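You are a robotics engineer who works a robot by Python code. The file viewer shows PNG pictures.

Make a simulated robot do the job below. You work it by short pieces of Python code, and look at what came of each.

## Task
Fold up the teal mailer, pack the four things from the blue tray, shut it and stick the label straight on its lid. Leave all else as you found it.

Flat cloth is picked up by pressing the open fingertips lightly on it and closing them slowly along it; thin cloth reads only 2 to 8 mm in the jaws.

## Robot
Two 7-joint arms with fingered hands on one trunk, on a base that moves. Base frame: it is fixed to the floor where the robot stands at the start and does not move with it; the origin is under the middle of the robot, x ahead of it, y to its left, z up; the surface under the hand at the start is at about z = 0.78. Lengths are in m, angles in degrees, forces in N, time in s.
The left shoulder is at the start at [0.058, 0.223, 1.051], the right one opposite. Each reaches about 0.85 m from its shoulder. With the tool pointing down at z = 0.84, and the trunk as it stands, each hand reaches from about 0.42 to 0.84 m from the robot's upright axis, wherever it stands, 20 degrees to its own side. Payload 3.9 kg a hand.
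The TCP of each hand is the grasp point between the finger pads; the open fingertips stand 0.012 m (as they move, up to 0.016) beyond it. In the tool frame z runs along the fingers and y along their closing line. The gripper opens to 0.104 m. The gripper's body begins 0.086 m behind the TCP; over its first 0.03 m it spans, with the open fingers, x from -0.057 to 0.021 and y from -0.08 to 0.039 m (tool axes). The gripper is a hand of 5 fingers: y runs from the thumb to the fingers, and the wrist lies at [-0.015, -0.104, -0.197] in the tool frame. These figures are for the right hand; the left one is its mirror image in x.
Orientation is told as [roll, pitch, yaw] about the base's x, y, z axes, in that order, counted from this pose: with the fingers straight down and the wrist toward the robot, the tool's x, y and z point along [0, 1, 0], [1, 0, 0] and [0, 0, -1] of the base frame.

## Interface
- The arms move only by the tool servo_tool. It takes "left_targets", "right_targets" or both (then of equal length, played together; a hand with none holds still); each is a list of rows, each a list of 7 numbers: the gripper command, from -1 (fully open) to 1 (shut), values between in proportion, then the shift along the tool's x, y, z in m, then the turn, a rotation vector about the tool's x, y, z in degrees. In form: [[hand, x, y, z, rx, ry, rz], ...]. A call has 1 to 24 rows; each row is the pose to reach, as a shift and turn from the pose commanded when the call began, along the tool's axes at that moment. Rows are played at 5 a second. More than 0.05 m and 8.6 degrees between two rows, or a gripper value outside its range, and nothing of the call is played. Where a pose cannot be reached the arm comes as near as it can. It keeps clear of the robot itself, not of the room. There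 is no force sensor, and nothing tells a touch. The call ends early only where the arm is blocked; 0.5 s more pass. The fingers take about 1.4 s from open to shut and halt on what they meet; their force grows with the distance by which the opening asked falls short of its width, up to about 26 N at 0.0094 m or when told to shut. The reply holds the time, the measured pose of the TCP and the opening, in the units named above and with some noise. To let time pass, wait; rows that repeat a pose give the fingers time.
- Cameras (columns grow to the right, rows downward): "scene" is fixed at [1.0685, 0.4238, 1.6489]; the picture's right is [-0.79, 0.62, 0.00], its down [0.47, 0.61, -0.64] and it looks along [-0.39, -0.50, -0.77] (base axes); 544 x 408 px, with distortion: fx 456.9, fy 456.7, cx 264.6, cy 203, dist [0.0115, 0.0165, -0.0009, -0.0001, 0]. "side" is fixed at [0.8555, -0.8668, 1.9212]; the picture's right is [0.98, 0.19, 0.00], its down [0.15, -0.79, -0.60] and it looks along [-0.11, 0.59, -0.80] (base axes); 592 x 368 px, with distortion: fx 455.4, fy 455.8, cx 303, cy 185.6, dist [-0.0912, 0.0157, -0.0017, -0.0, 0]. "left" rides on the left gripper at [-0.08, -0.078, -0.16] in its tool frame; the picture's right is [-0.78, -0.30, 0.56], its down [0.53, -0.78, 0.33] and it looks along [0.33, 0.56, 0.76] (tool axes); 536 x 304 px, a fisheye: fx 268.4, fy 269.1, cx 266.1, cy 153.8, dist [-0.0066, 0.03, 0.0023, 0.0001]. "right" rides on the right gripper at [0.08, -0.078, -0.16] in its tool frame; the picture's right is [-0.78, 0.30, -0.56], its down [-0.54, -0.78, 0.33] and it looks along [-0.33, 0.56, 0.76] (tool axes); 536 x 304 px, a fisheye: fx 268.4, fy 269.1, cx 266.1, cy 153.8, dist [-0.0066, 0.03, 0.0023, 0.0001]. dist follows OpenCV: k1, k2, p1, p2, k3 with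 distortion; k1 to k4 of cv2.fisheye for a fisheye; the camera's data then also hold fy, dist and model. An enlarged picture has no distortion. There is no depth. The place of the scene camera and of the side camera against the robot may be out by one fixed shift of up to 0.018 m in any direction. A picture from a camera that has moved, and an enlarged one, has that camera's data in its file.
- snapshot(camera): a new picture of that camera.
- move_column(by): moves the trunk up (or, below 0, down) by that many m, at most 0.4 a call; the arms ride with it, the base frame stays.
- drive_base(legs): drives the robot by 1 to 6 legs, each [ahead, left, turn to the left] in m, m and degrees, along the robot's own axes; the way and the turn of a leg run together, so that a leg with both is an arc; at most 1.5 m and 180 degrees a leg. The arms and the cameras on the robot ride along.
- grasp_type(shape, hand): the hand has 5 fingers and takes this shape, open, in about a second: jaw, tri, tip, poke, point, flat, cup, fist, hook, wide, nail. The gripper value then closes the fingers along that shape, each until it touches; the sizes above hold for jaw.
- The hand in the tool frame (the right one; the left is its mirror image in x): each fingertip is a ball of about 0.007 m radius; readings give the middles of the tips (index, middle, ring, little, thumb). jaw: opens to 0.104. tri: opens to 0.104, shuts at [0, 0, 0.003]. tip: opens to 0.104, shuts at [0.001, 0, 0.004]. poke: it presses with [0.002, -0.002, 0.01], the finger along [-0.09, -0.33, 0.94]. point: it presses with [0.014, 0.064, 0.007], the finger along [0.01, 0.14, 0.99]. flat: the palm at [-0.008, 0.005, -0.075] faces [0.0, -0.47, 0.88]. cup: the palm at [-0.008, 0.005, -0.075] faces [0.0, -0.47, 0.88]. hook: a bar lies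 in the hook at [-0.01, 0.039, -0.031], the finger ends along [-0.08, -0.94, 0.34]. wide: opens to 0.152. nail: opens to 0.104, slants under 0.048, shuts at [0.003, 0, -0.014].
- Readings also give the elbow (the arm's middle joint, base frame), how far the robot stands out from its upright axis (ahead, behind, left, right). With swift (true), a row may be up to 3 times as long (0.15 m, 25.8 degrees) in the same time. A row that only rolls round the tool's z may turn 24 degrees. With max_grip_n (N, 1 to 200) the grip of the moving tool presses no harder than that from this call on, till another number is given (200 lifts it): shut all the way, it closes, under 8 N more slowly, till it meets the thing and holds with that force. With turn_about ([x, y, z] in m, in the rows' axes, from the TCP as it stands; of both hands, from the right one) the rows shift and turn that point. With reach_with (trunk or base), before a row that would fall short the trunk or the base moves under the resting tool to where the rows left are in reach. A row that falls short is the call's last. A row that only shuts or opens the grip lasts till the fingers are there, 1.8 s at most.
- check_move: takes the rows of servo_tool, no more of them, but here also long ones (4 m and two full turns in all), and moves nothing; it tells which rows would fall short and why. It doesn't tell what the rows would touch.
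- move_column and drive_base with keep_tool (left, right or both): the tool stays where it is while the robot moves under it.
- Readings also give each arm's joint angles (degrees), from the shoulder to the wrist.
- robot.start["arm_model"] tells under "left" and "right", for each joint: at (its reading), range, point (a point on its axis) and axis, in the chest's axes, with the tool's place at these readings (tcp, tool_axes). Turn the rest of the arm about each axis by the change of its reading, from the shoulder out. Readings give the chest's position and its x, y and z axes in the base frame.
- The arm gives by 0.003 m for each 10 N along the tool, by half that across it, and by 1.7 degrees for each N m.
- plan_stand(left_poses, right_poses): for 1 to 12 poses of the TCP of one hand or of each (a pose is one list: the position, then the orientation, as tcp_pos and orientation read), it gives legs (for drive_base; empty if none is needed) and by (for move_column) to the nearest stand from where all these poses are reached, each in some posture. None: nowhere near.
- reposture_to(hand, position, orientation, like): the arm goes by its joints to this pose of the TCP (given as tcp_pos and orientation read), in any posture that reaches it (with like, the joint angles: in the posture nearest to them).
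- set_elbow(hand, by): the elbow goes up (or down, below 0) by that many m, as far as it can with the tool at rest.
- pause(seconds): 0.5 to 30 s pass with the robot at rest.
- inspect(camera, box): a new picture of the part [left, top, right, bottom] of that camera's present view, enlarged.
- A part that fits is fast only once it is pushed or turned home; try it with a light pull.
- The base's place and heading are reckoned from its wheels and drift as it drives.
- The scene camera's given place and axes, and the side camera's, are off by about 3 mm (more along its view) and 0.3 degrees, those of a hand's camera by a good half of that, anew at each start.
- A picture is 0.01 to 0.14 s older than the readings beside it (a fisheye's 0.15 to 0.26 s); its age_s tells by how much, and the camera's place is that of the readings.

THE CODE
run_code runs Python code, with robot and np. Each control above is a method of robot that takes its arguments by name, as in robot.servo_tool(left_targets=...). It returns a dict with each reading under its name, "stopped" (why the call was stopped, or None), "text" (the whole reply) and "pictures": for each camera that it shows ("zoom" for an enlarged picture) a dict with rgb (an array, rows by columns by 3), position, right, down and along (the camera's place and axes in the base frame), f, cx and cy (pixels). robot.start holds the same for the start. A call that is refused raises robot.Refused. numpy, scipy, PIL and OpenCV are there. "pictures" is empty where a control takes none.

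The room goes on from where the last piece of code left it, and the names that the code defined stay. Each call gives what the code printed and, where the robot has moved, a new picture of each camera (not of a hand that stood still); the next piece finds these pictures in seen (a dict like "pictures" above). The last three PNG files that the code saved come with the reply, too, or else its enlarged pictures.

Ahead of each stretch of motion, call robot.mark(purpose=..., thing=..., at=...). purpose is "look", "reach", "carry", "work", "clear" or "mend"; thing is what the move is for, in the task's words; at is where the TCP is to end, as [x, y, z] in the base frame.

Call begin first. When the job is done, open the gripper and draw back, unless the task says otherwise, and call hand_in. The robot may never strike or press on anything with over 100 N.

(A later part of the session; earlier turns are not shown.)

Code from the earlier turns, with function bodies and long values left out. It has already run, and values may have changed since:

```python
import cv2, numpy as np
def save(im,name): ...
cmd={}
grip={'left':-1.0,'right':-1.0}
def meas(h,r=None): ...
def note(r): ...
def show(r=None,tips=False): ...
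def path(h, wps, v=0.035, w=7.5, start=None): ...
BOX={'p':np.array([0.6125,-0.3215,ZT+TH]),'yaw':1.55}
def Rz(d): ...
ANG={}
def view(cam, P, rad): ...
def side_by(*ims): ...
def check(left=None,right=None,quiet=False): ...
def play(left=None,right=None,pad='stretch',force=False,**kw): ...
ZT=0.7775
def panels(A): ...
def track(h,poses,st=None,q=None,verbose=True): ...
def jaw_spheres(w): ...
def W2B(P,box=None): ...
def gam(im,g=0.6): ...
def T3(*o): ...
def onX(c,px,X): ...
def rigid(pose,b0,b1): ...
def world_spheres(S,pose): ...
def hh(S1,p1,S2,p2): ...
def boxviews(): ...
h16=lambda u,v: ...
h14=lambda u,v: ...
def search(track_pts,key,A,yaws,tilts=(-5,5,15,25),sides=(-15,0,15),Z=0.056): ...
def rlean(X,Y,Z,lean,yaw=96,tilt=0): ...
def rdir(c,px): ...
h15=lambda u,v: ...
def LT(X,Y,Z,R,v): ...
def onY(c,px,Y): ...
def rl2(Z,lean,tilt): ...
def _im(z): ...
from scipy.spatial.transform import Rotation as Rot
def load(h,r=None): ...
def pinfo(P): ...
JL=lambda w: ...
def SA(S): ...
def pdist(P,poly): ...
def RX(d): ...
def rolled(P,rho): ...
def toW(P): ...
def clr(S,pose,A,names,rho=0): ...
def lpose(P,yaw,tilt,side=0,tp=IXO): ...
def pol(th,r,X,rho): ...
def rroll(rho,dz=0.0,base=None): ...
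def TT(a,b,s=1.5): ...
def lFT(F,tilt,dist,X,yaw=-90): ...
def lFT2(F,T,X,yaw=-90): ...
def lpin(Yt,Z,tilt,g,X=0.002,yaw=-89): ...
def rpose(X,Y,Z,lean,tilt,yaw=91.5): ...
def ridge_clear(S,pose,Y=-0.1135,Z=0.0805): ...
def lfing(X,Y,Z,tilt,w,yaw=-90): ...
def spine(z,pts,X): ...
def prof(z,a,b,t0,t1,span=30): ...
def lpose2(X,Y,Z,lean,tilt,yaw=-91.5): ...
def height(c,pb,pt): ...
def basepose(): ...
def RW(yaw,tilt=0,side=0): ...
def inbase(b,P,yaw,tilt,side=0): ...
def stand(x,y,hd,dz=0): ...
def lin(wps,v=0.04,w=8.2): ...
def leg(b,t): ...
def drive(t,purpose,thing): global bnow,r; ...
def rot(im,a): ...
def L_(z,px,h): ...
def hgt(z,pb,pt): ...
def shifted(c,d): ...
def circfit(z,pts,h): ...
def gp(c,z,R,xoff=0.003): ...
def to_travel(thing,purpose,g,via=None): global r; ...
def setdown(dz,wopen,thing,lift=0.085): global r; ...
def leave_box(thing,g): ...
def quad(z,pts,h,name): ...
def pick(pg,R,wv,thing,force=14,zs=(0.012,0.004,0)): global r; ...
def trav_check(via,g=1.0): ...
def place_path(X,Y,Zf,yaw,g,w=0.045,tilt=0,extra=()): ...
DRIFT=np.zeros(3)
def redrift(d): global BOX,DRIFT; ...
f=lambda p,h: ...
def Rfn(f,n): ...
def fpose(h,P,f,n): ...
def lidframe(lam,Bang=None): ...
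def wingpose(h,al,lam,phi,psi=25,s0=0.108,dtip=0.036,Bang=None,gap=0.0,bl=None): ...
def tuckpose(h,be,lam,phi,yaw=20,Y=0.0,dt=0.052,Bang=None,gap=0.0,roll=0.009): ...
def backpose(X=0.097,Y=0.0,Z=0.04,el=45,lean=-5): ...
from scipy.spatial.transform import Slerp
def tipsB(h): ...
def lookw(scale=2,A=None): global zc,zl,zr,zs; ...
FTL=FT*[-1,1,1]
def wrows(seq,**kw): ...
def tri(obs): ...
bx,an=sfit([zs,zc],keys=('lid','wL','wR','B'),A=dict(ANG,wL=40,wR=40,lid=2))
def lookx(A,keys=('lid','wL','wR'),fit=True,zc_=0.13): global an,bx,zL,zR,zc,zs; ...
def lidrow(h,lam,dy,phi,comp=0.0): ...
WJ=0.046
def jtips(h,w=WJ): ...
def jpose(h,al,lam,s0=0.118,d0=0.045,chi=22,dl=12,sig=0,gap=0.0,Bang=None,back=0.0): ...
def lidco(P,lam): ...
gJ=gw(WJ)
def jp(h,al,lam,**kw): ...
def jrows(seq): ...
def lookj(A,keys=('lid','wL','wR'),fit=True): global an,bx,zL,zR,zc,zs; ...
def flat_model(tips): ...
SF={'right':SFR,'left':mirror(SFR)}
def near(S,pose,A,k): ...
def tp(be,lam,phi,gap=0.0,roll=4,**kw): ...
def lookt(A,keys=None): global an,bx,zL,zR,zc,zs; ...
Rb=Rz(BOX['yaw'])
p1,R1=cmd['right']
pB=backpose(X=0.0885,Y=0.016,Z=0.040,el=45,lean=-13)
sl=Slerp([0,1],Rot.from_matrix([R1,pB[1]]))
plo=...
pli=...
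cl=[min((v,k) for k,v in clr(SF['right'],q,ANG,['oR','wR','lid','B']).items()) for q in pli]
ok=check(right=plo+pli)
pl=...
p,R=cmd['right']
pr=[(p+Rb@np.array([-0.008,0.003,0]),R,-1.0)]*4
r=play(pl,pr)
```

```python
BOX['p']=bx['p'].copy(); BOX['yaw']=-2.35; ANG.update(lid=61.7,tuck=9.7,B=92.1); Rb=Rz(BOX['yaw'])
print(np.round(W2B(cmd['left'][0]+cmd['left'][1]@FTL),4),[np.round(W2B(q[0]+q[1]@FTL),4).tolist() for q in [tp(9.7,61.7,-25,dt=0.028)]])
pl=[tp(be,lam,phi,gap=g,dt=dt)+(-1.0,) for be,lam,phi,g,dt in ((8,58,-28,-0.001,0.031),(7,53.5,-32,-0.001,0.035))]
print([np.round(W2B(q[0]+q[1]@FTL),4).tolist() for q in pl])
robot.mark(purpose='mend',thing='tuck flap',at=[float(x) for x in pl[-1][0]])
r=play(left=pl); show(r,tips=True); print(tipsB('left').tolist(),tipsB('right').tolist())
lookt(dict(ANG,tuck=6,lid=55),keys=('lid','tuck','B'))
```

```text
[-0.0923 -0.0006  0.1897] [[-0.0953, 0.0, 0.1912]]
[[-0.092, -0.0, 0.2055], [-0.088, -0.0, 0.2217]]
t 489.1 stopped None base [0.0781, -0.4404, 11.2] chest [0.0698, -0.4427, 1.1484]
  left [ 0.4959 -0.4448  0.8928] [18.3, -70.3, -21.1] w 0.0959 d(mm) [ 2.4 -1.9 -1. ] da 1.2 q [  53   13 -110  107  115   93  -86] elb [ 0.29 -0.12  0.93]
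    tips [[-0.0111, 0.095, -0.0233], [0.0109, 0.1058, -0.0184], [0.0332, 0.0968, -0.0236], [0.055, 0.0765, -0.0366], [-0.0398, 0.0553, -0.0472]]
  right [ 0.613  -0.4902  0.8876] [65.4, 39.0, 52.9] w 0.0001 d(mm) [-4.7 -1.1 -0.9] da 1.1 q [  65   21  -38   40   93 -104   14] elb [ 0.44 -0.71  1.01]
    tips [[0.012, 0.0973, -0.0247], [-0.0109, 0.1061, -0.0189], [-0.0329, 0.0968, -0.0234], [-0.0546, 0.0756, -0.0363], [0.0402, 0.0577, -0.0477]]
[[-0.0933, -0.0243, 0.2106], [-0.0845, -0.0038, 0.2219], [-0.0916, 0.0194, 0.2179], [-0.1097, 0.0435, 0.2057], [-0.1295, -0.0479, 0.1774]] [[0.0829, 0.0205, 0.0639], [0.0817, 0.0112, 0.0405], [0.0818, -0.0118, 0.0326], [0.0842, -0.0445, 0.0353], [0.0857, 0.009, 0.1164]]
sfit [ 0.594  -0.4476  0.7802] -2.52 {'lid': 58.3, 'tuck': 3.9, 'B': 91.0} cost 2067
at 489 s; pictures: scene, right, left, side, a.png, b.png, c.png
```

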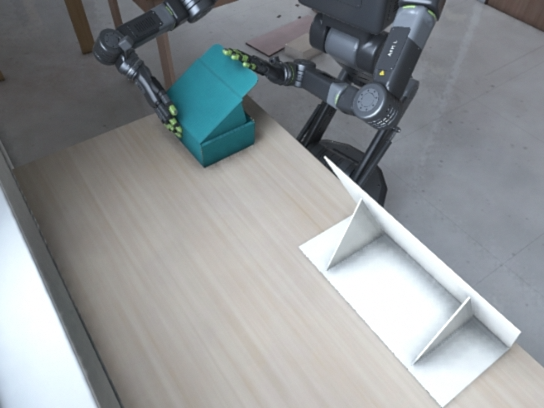

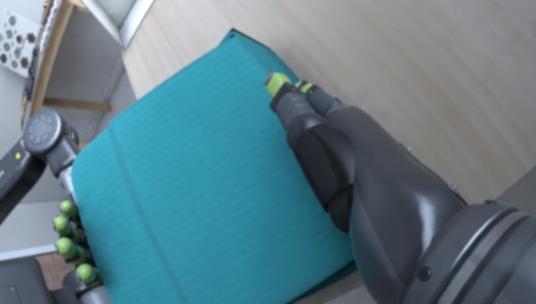

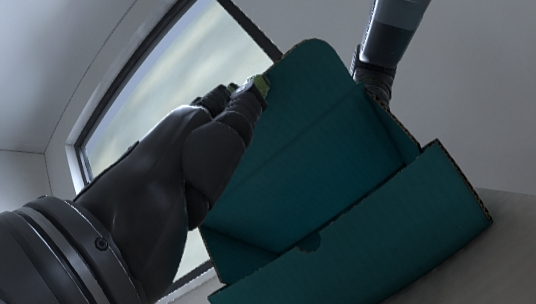

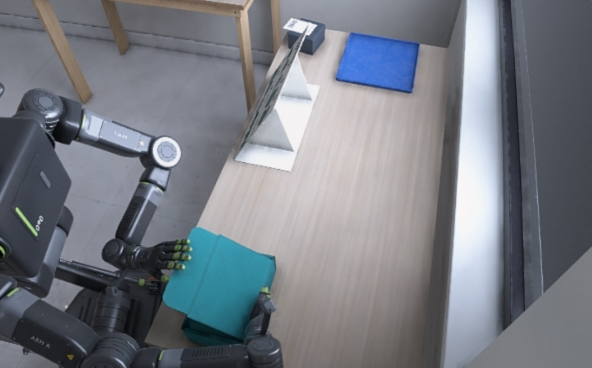

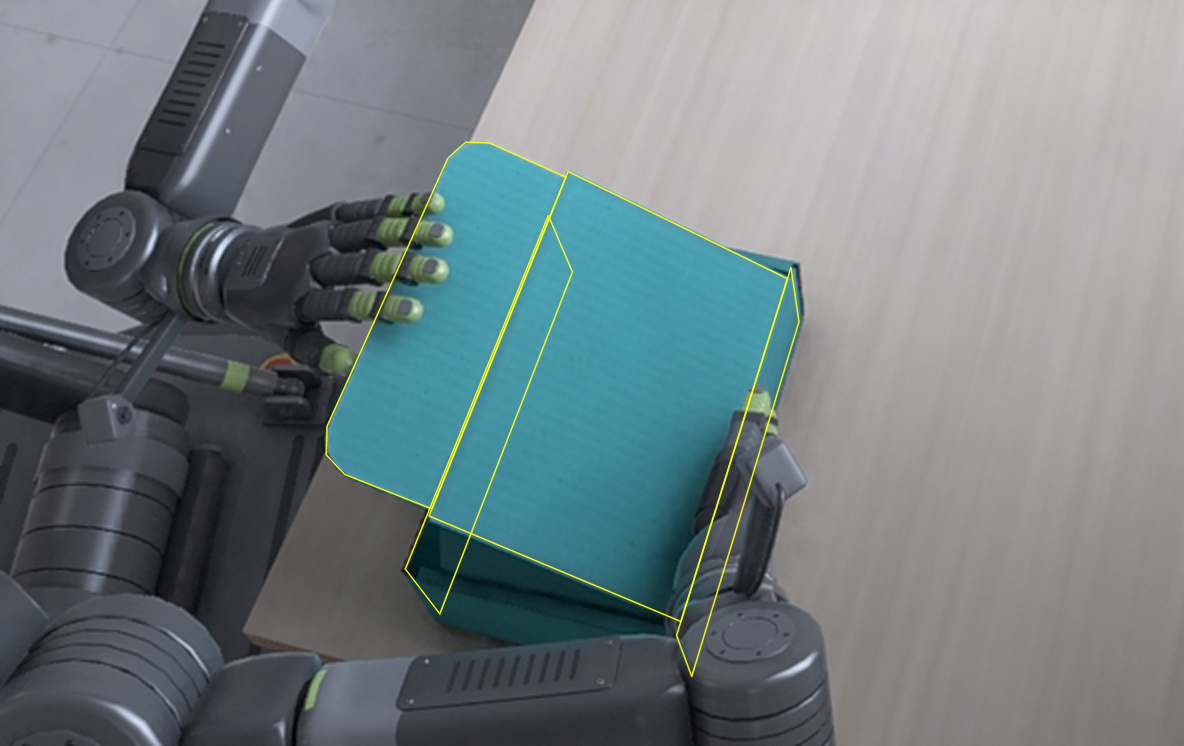

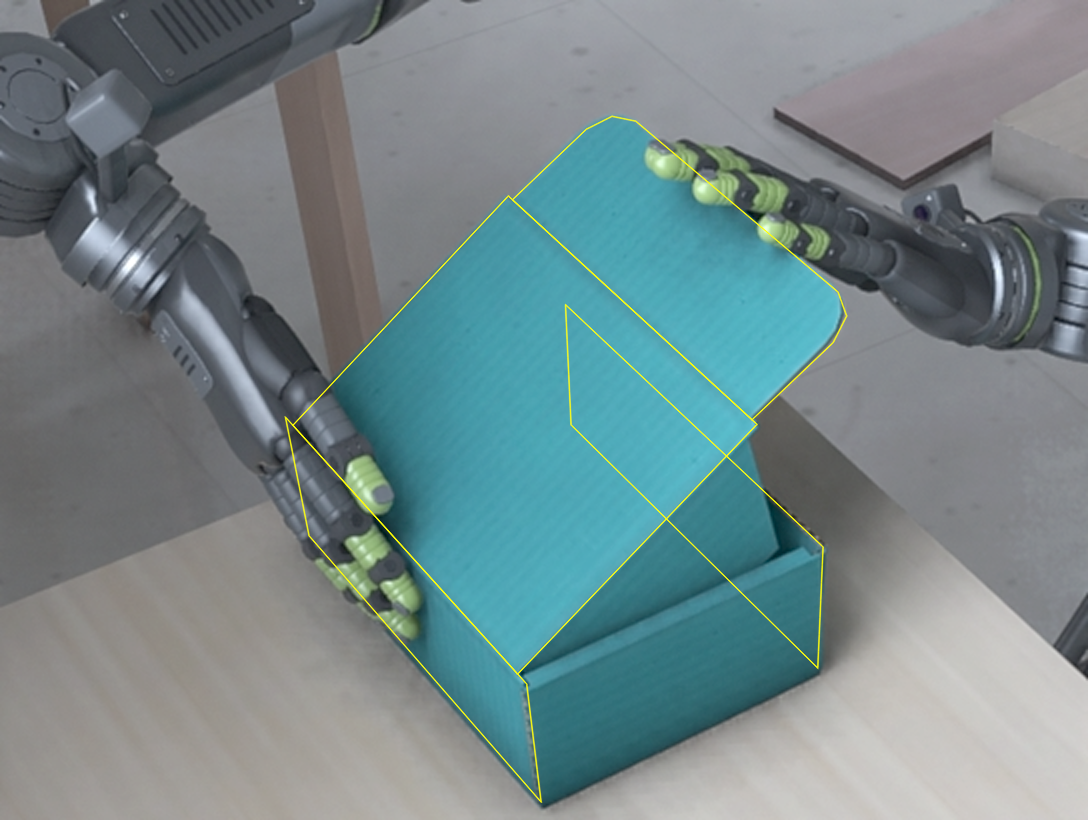

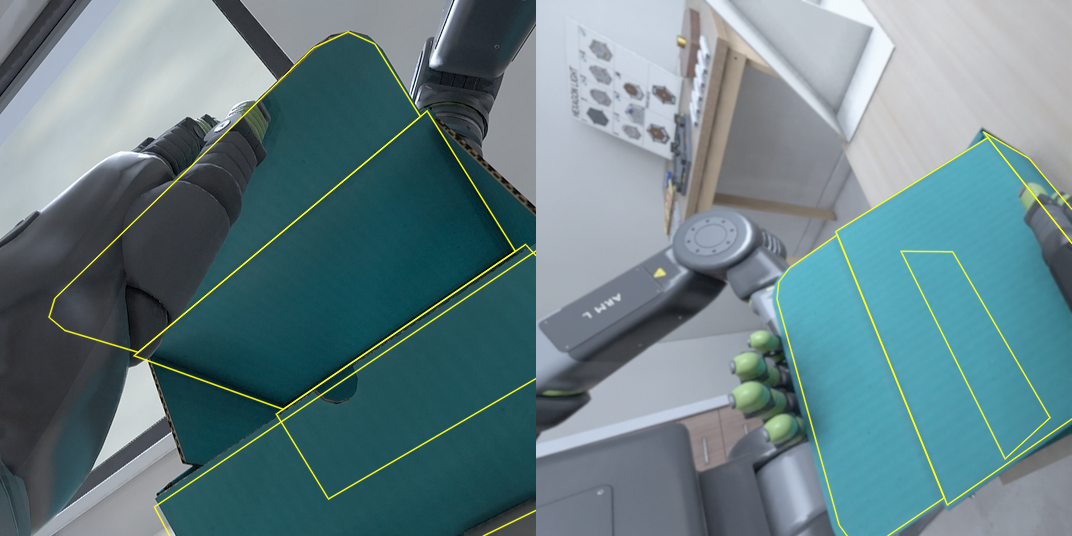

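```python
BOX['p']=bx['p'].copy(); BOX['yaw']=-2.5; ANG.update(lid=58.3,tuck=3.9,B=91.0); Rb=Rz(BOX['yaw'])
def edgepose(E,phi,c,gap=0.0,yaw=-3,roll=3,Y=0.0):
    a=np.radians(phi); f0=np.array([np.cos(a),0,-np.sin(a)]); n0=np.array([-np.sin(a),0,-np.cos(a)])
    P=np.array([E[0],Y,E[-1]])+f0*c-n0*(0.0095+gap)
    f=Rot.from_rotvec(-n0*np.radians(yaw)).as_matrix()@f0; n=Rot.from_rotvec(f*np.radians(roll)).as_matrix()@n0
    return fpose('left',P,f,n)
def polar(rr,an_): 
    H=lidframe(0)[0]; return H+rr*np.array([-np.cos(np.radians(an_)),0,np.sin(np.radians(an_))])
E0=panels(ANG)['tuck'][3]; print(E0,polar(0.2236,29.5))
seqE=[(0.2245,29.5,-38,0.043),(0.2235,29.0,-44,0.038),(0.219,27.8,-45,0.037),(0.213,26.5,-45,0.037),(0.207,24.7,-45,0.037),(0.200,22.3,-45,0.037)]
pl=[edgepose(polar(rr,a_1),phi,c)+(-1.0,) for rr,a_1,phi,c in seqE]
def table_clear(S,po):
    S=SA(S); P=po[0]+S[:,:3]@po[1].T; xe=0.394+(P[:,1]+0.6)*0.0508+DRIFT[0]-0.006
    dx=np.maximum(xe-P[:,0],0); dz=np.maximum(P[:,2]-ZT,0); return int(1000*(np.hypot(dx,dz)-S[:,3]).min())
more=[edgepose(polar(0.19,19),-42,0.037)+(-1,),edgepose(polar(0.18,16),-35,0.037)+(-1,)]
print([np.round(W2B(q[0]+q[1]@FTL),4).tolist() for q in pl],[(table_clear(SF['left'],q),clr(SF['left'],q,ANG,['F'])['F']) for q in pl+more])
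track('left',[q[:2] for q in (pl+more)[1::2]]); print(check(pl+more))
```

```text
[-0.1166 -0.086   0.188 ] [-0.1166  0.      0.188 ]
[[-0.0894, -0.0, 0.2224], [-0.0968, 0.0, 0.2195], [-0.0963, -0.0, 0.2129], [-0.0932, 0.0, 0.2058], [-0.0906, -0.0, 0.1973], [-0.0876, 0.0, 0.1867]] [(66, 88), (46, 80), (37, 75), (30, 68), (22, 61), (13, 53), (6, 44), (10, 35)]
  e 0.000 0.0 [  52.    9. -113.   95.  104.   97.  -77.] elb [ 0.29 -0.14  0.92] wr [ 0.3  -0.42  0.81] card 0.214
  e 0.000 0.0 [  51.    8. -114.   90.  102.   97.  -74.] elb [ 0.29 -0.14  0.92] wr [ 0.3  -0.42  0.79] card 0.218
  e 0.000 0.0 [  50.    7. -114.   85.  102.   97.  -70.] elb [ 0.29 -0.15  0.91] wr [ 0.31 -0.42  0.77] card 0.223
  e 0.000 0.0 [  49.    8. -113.   89.  109.   93.  -72.] elb [ 0.28 -0.14  0.91] wr [ 0.3  -0.42  0.78] card 0.222
True
at 489 s; pictures: scene, side
```

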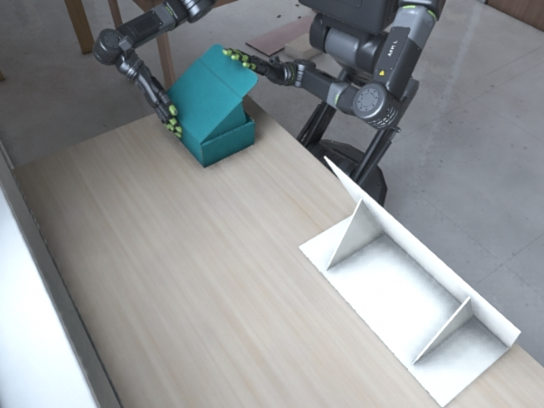

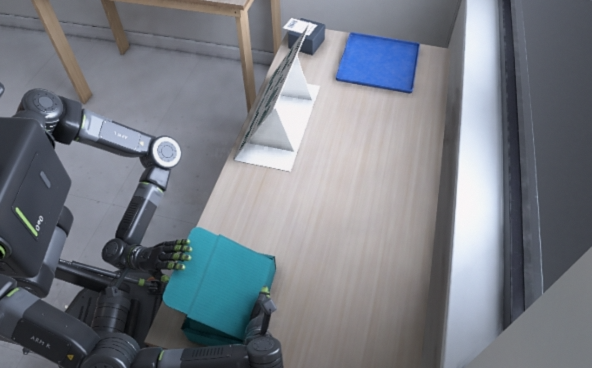

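```python
seqE=[(0.2245,29.5,-38,0.043),(0.223,29.0,-43,0.038),(0.218,27.8,-43,0.037),(0.212,26.5,-43,0.037),(0.206,25.0,-43,0.037)]
pl=[edgepose(polar(rr,a_1),phi,c)+(-1.0,) for rr,a_1,phi,c in seqE]
robot.mark(purpose='work',thing='tuck flap',at=[float(x) for x in pl[-1][0]])
r=play(left=pl); show(r,tips=True); print(tipsB('left').tolist(),tipsB('right').tolist())
lookt(dict(ANG,tuck=25,lid=57),keys=('lid','tuck','B'))
```

```text
t 490.7 stopped None base [0.078, -0.4404, 11.2] chest [0.0667, -0.4428, 1.1494]
  left [ 0.5075 -0.4476  0.8675] [32.1, -81.7, -33.3] w 0.0 d(mm) [-3.  -0.7 -0.7] da 1.6 q [  45    9 -107   90   98   92  -75] elb [ 0.26 -0.14  0.9 ]
    tips [[-0.012, 0.0979, -0.0269], [0.0109, 0.1058, -0.0184], [0.0332, 0.0968, -0.0236], [0.0555, 0.0791, -0.0413], [-0.0398, 0.0553, -0.0472]]
  right [ 0.6157 -0.4906  0.8886] [64.6, 38.8, 51.9] w 0.0001 d(mm) [-2.  -1.5  0.1] da 1.4 q [  65   22  -38   40   92 -104   14] elb [ 0.45 -0.71  1.01]
    tips [[0.0119, 0.0969, -0.025], [-0.011, 0.107, -0.0208], [-0.0319, 0.0973, -0.0267], [-0.0546, 0.0756, -0.0363], [0.0402, 0.0577, -0.0477]]
[[-0.1008, -0.0255, 0.1889], [-0.0917, -0.0032, 0.1978], [-0.0984, 0.0197, 0.1917], [-0.1185, 0.043, 0.1785], [-0.1258, -0.0498, 0.1466]] [[0.0896, 0.019, 0.0657], [0.0907, 0.01, 0.042], [0.0918, -0.0129, 0.0357], [0.0908, -0.0457, 0.0371], [0.0918, 0.0081, 0.118]]
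sfit [ 0.6008 -0.4484  0.7802] -2.78 {'lid': 64.1, 'tuck': 8.1, 'B': 91.5} cost 2039
at 491 s; pictures: scene, left, side, a.png, b.png, c.png
```

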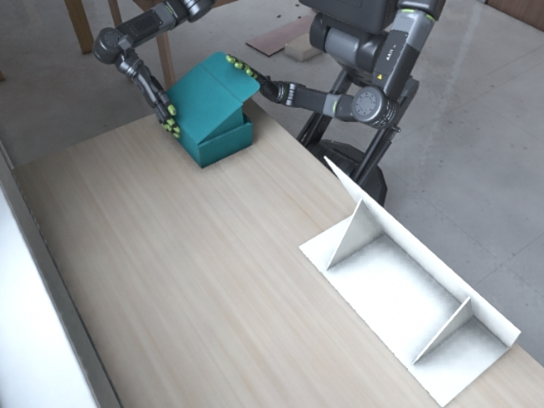

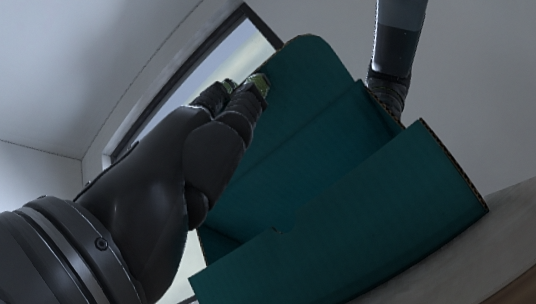

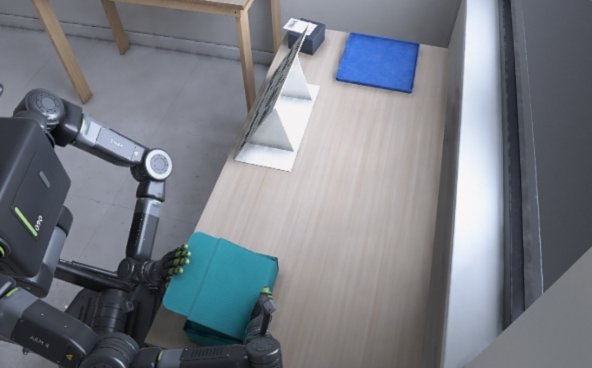

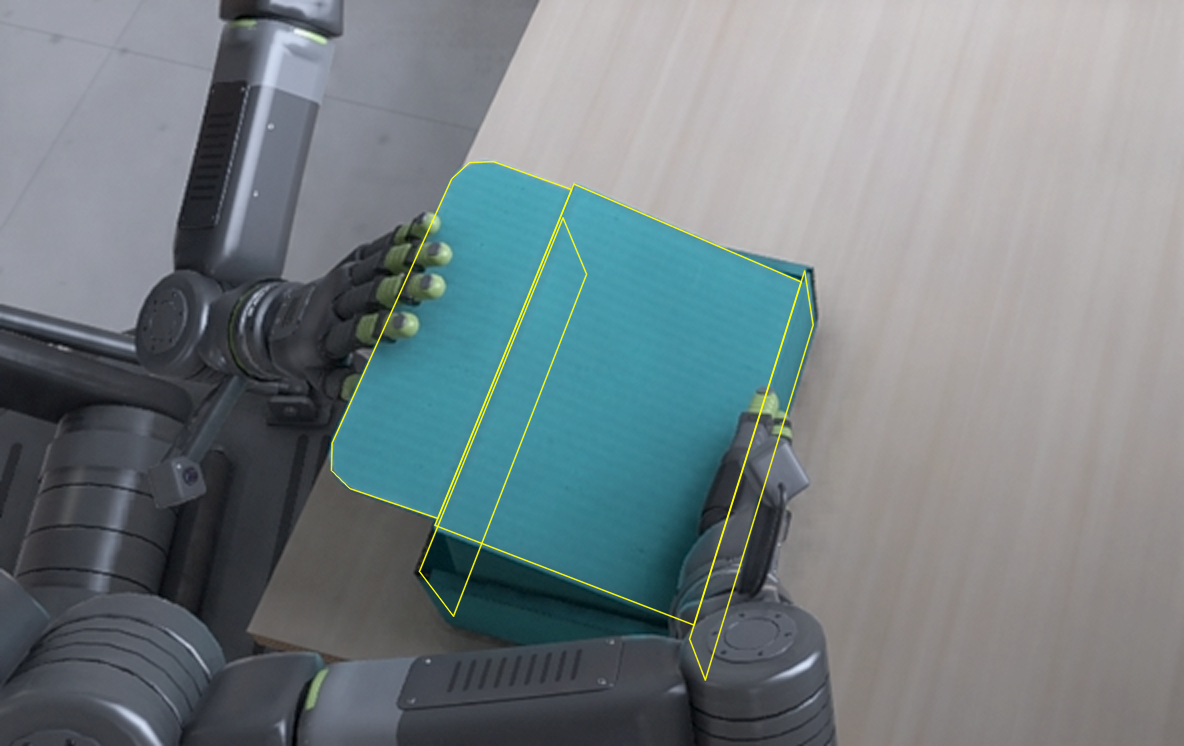

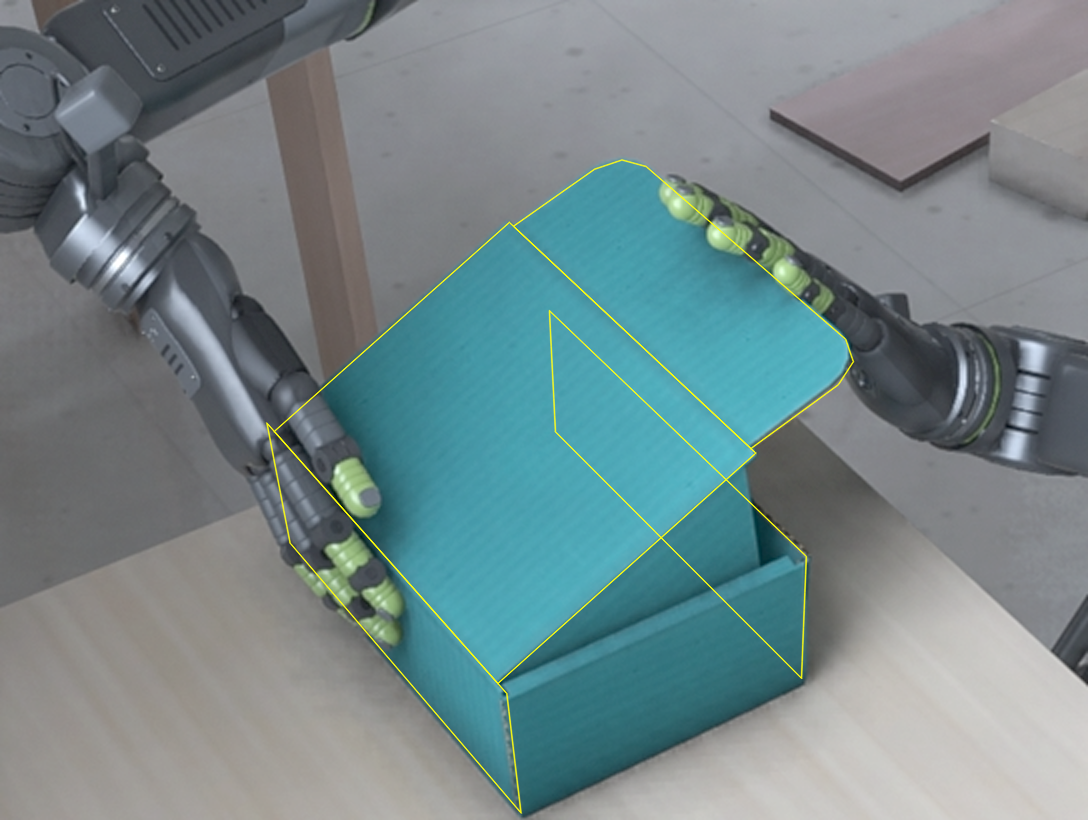

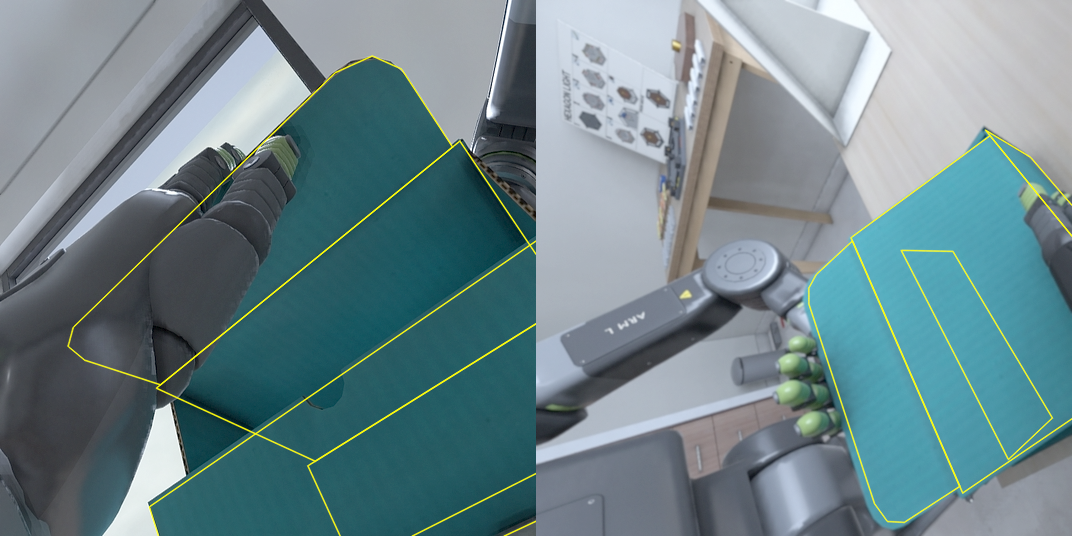

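```python
BOX['p']=bx['p'].copy(); BOX['yaw']=-2.7; ANG.update(lid=64.1,tuck=8.1,B=91.5); Rb=Rz(BOX['yaw'])
def topolar(E):
    H=lidframe(0)[0]; d=np.array([E[0],0,E[-1]])-H; return round(float(np.hypot(d[0],d[2])),4),round(float(np.degrees(np.arctan2(d[2],-d[0]))),1)
def edge_of(po,phi,c):
    a=np.radians(phi); f0=np.array([np.cos(a),0,-np.sin(a)]); n0=np.array([-np.sin(a),0,-np.cos(a)])
    return W2B(po[0]+po[1]@FTL)-f0*c+n0*0.0095
print(topolar(panels(ANG)['tuck'][3]),[topolar(edge_of(cmd['left'],-43,c)) for c in (0.044,0.048)],topolar(edge_of(meas('left')[:2],-43,0.048)))
load('left'); load('right')
z1=view('scene',toW([-0.12,0.02,0.16]),0.07); z2=view('right',toW([-0.12,0.0,0.17]),0.07)
save(gam(side_by(z1['rgb'],z2['rgb']),0.8),'a.png')
z3=view('side',toW([-0.12,0.0,0.16]),0.08); save(z3['rgb'],'b.png')
```

```text
(0.2232, 21.9) [(0.2144, 22.6), (0.216, 21.6)] (0.2189, 21.1)
left F(box) [-10.2  -5.4  -5.7] rot dev(box) [ 1.22 -0.21  1.02] M [ 0.72 -0.13  0.6 ] tcp box [-0.0932 -0.0036  0.09  ]
right F(box) [ -9.5 -12.1   2.1] rot dev(box) [-1.19 -0.69 -0.01] M [-0.7  -0.41 -0.  ] tcp box [ 0.0169 -0.0414  0.1111]
at 491 s; pictures: a.png, b.png
```

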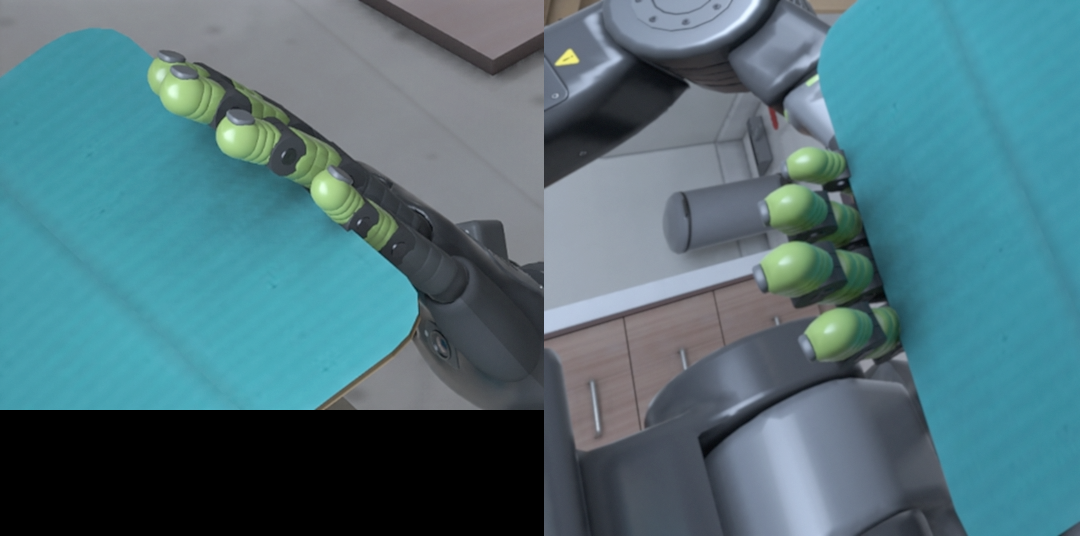

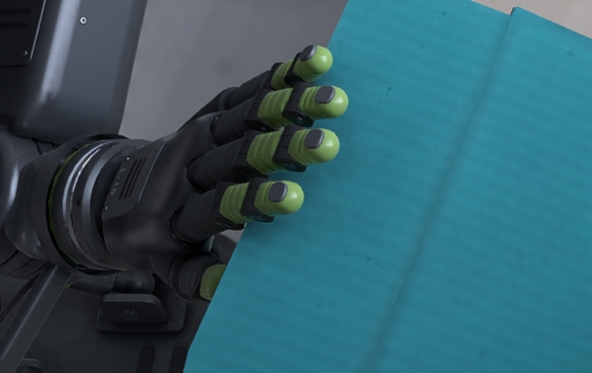

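```python
seqE=[(0.217,27,-42),(0.217,33,-40),(0.211,32.2,-40),(0.205,30.8,-40),(0.199,29,-40),(0.194,27.2,-40)]
pl=[edgepose(polar(rr,a_1),phi,0.048)+(-1.0,) for rr,a_1,phi in seqE]
print([(table_clear(SF['left'],q),clr(SF['left'],q,ANG,['F'])['F']) for q in pl])
robot.mark(purpose='work',thing='tuck flap',at=[float(x) for x in pl[-1][0]])
r=play(left=pl); show(r,tips=True); print(tipsB('left').tolist(),tipsB('right').tolist()); load('left'); load('right')
lookt(dict(ANG,tuck=25,lid=54),keys=('lid','tuck','B'))
```

```text
[(40, 74), (55, 78), (48, 72), (41, 65), (34, 58), (27, 53)]
t 492.4 stopped None base [0.0781, -0.4404, 11.2] chest [0.0685, -0.4433, 1.1495]
  left [ 0.5353 -0.4498  0.8752] [23.8, -79.0, -25.7] w 0.0959 d(mm) [ 0.1 -1.5 -0.4] da 1.4 q [  47   10 -104   90  103   87  -75] elb [ 0.27 -0.14  0.91]
    tips [[-0.012, 0.0918, -0.0199], [0.0117, 0.1049, -0.0181], [0.0332, 0.0968, -0.0236], [0.0544, 0.0755, -0.0348], [-0.0398, 0.0553, -0.0472]]
  right [ 0.6166 -0.4892  0.8877] [64.7, 38.7, 52.0] w 0.0961 d(mm) [-1.1 -0.1 -0.8] da 1.3 q [  65   22  -38   41   92 -103   15] elb [ 0.44 -0.71  1.01]
    tips [[0.0116, 0.0933, -0.0225], [-0.0112, 0.1031, -0.0167], [-0.0335, 0.095, -0.0214], [-0.055, 0.0741, -0.0338], [0.0402, 0.0577, -0.0477]]
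[[-0.0687, -0.0254, 0.19], [-0.0648, -0.0029, 0.2048], [-0.0717, 0.0191, 0.1998], [-0.0865, 0.042, 0.183], [-0.1019, -0.0502, 0.1563]] [[0.0798, 0.0197, 0.0662], [0.0793, 0.0112, 0.0422], [0.0802, -0.0114, 0.0335], [0.0821, -0.0437, 0.036], [0.0858, 0.0104, 0.1172]]
left F(box) [  0.4 -10.   -2.8] rot dev(box) [ 1.24 -0.19  0.57] M [ 0.73 -0.11  0.34] tcp box [-0.0653 -0.0044  0.0977]
right F(box) [-4.  -2.5 -3.9] rot dev(box) [-1.06 -0.69  0.03] M [-0.62 -0.4   0.02] tcp box [ 0.0177 -0.04    0.1102]
sfit [ 0.5935 -0.449   0.7802] -3.42 {'lid': 41.8, 'tuck': 70.6, 'B': 90.8} cost 2128
at 493 s; pictures: scene, right, left, side, a.png, b.png, c.png
```

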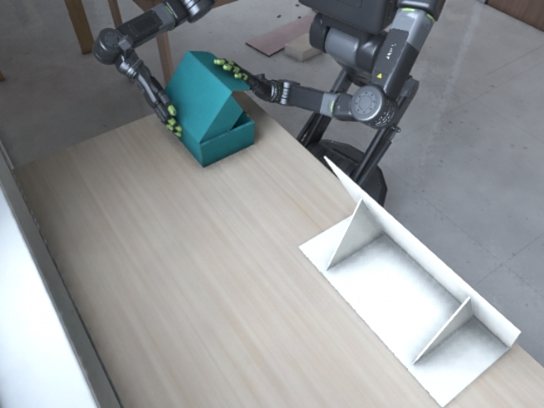

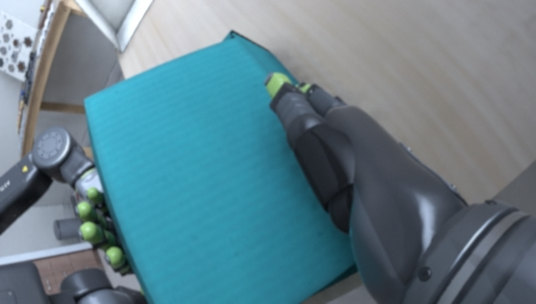

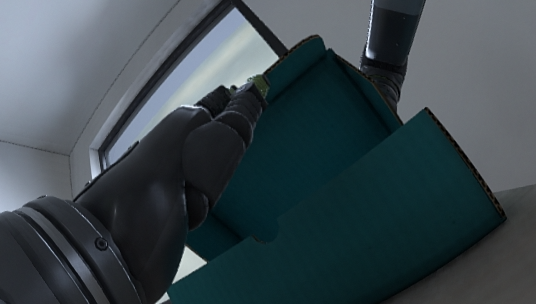

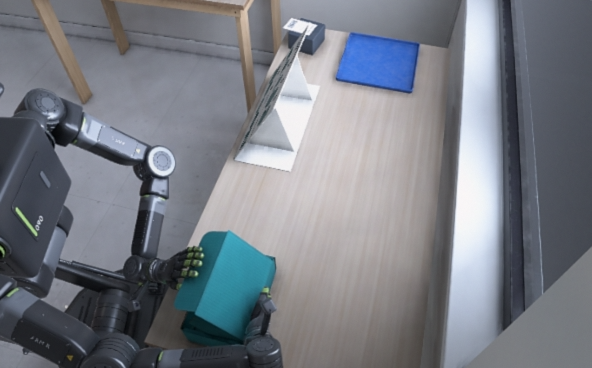

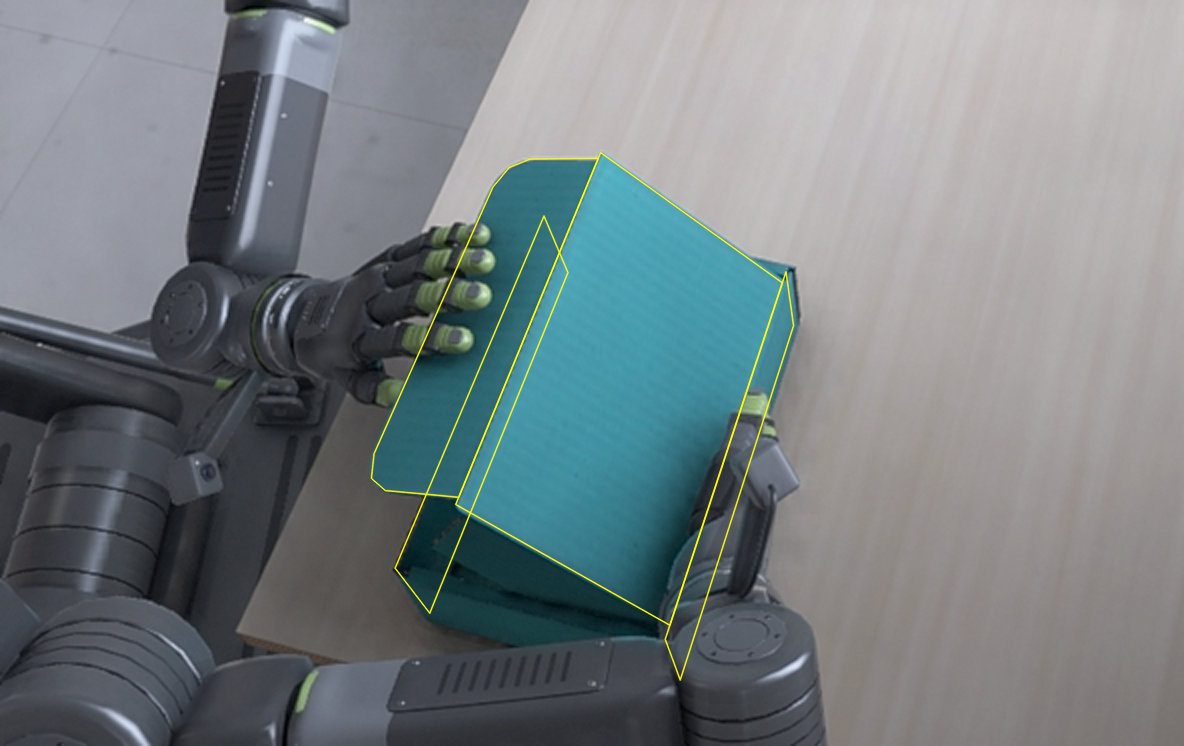

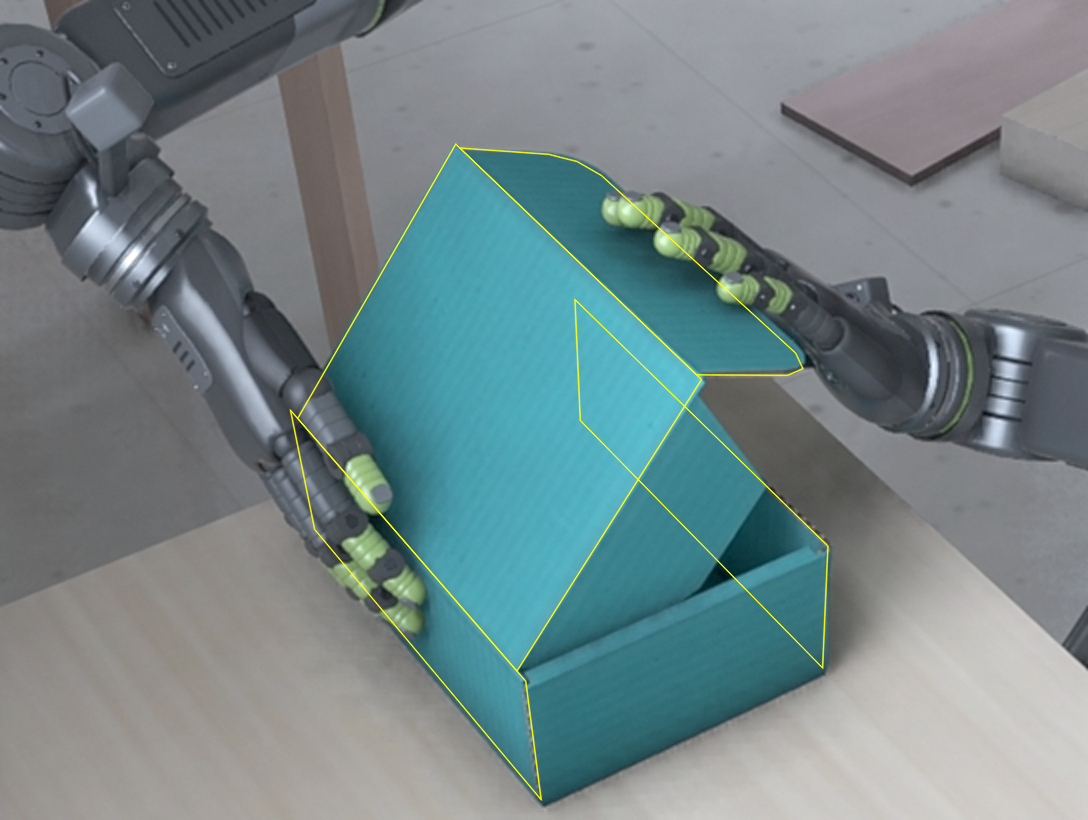

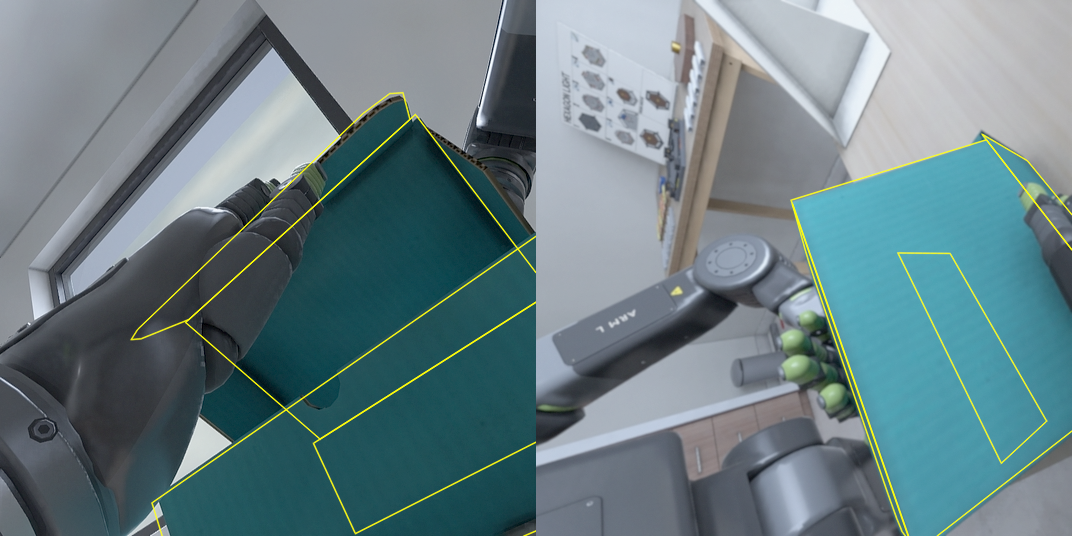

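```python
BOX['p']=bx['p'].copy(); BOX['yaw']=-3.3; ANG.update(lid=41.8,tuck=70.6,B=90.8); Rb=Rz(BOX['yaw'])
print(topolar(panels(ANG)['tuck'][3]),topolar(edge_of(cmd['left'],-40,0.048)))
def Eof(be,lam): return panels(dict(ANG,tuck=be,lid=lam))['tuck'][3]
pl=[edgepose(Eof(be,lam),phi,c,gap=g)+(-1.0,) for be,lam,phi,c,g in ((60,42,-33,0.047,0.001),(48,42.3,-25,0.043,0.001),(37,42.6,-17,0.034,0.002),(31,43,-9,0.022,0.003))]
print([np.round(W2B(q[0]+q[1]@FTL),4).tolist() for q in [cmd['left']]+pl])
robot.mark(purpose='work',thing='tuck flap',at=[float(x) for x in pl[-1][0]])
r=play(left=pl); show(r,tips=True); print(tipsB('left').tolist(),tipsB('right').tolist())
lookt(dict(ANG,tuck=35,lid=43),keys=('lid','tuck','B'))
```

```text
(0.1893, 27.4) (0.1884, 28.1)
[[-0.0573, 0.0003, 0.2047], [-0.0604, -0.0, 0.2108], [-0.0618, 0.0, 0.2174], [-0.0668, -0.0, 0.2229], [-0.0756, -0.0, 0.2236]]
t 494.8 stopped None base [0.078, -0.4404, 11.2] chest [0.0683, -0.4432, 1.1492]
  left [ 0.4606 -0.4479  0.9117] [5.7, -47.9, -9.2] w 0.0 d(mm) [-1.7 -3.5  1.5] da 1.4 q [  47   13  -94  125  138   94 -107] elb [ 0.27 -0.12  0.91]
    tips [[-0.0117, 0.0959, -0.0243], [0.0115, 0.1061, -0.0194], [0.0332, 0.0968, -0.0236], [0.0545, 0.0766, -0.0363], [-0.0398, 0.0553, -0.0472]]
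  right [ 0.6134 -0.4894  0.8881] [65.6, 39.1, 53.2] w 0.0961 d(mm) [-4.3 -0.3 -0.4] da 1.2 q [  65   21  -38   40   93 -104   14] elb [ 0.44 -0.71  1.01]
    tips [[0.0127, 0.0961, -0.025], [-0.0109, 0.1046, -0.0166], [-0.0333, 0.0975, -0.0232], [-0.0548, 0.075, -0.0364], [0.0402, 0.0577, -0.0477]]
[[-0.0875, -0.0272, 0.2205], [-0.076, -0.0048, 0.2266], [-0.0845, 0.0175, 0.2243], [-0.1065, 0.0402, 0.2195], [-0.1327, -0.0521, 0.2034]] [[0.0857, 0.0237, 0.0656], [0.0822, 0.0145, 0.041], [0.0856, -0.008, 0.0321], [0.0883, -0.0415, 0.0359], [0.0892, 0.0127, 0.1167]]
sfit [ 0.5885 -0.4478  0.7802] -3.26 {'lid': 40.5, 'tuck': 34.5, 'B': 92.0} cost 1745
at 495 s; pictures: scene, left, side, a.png, b.png, c.png
```

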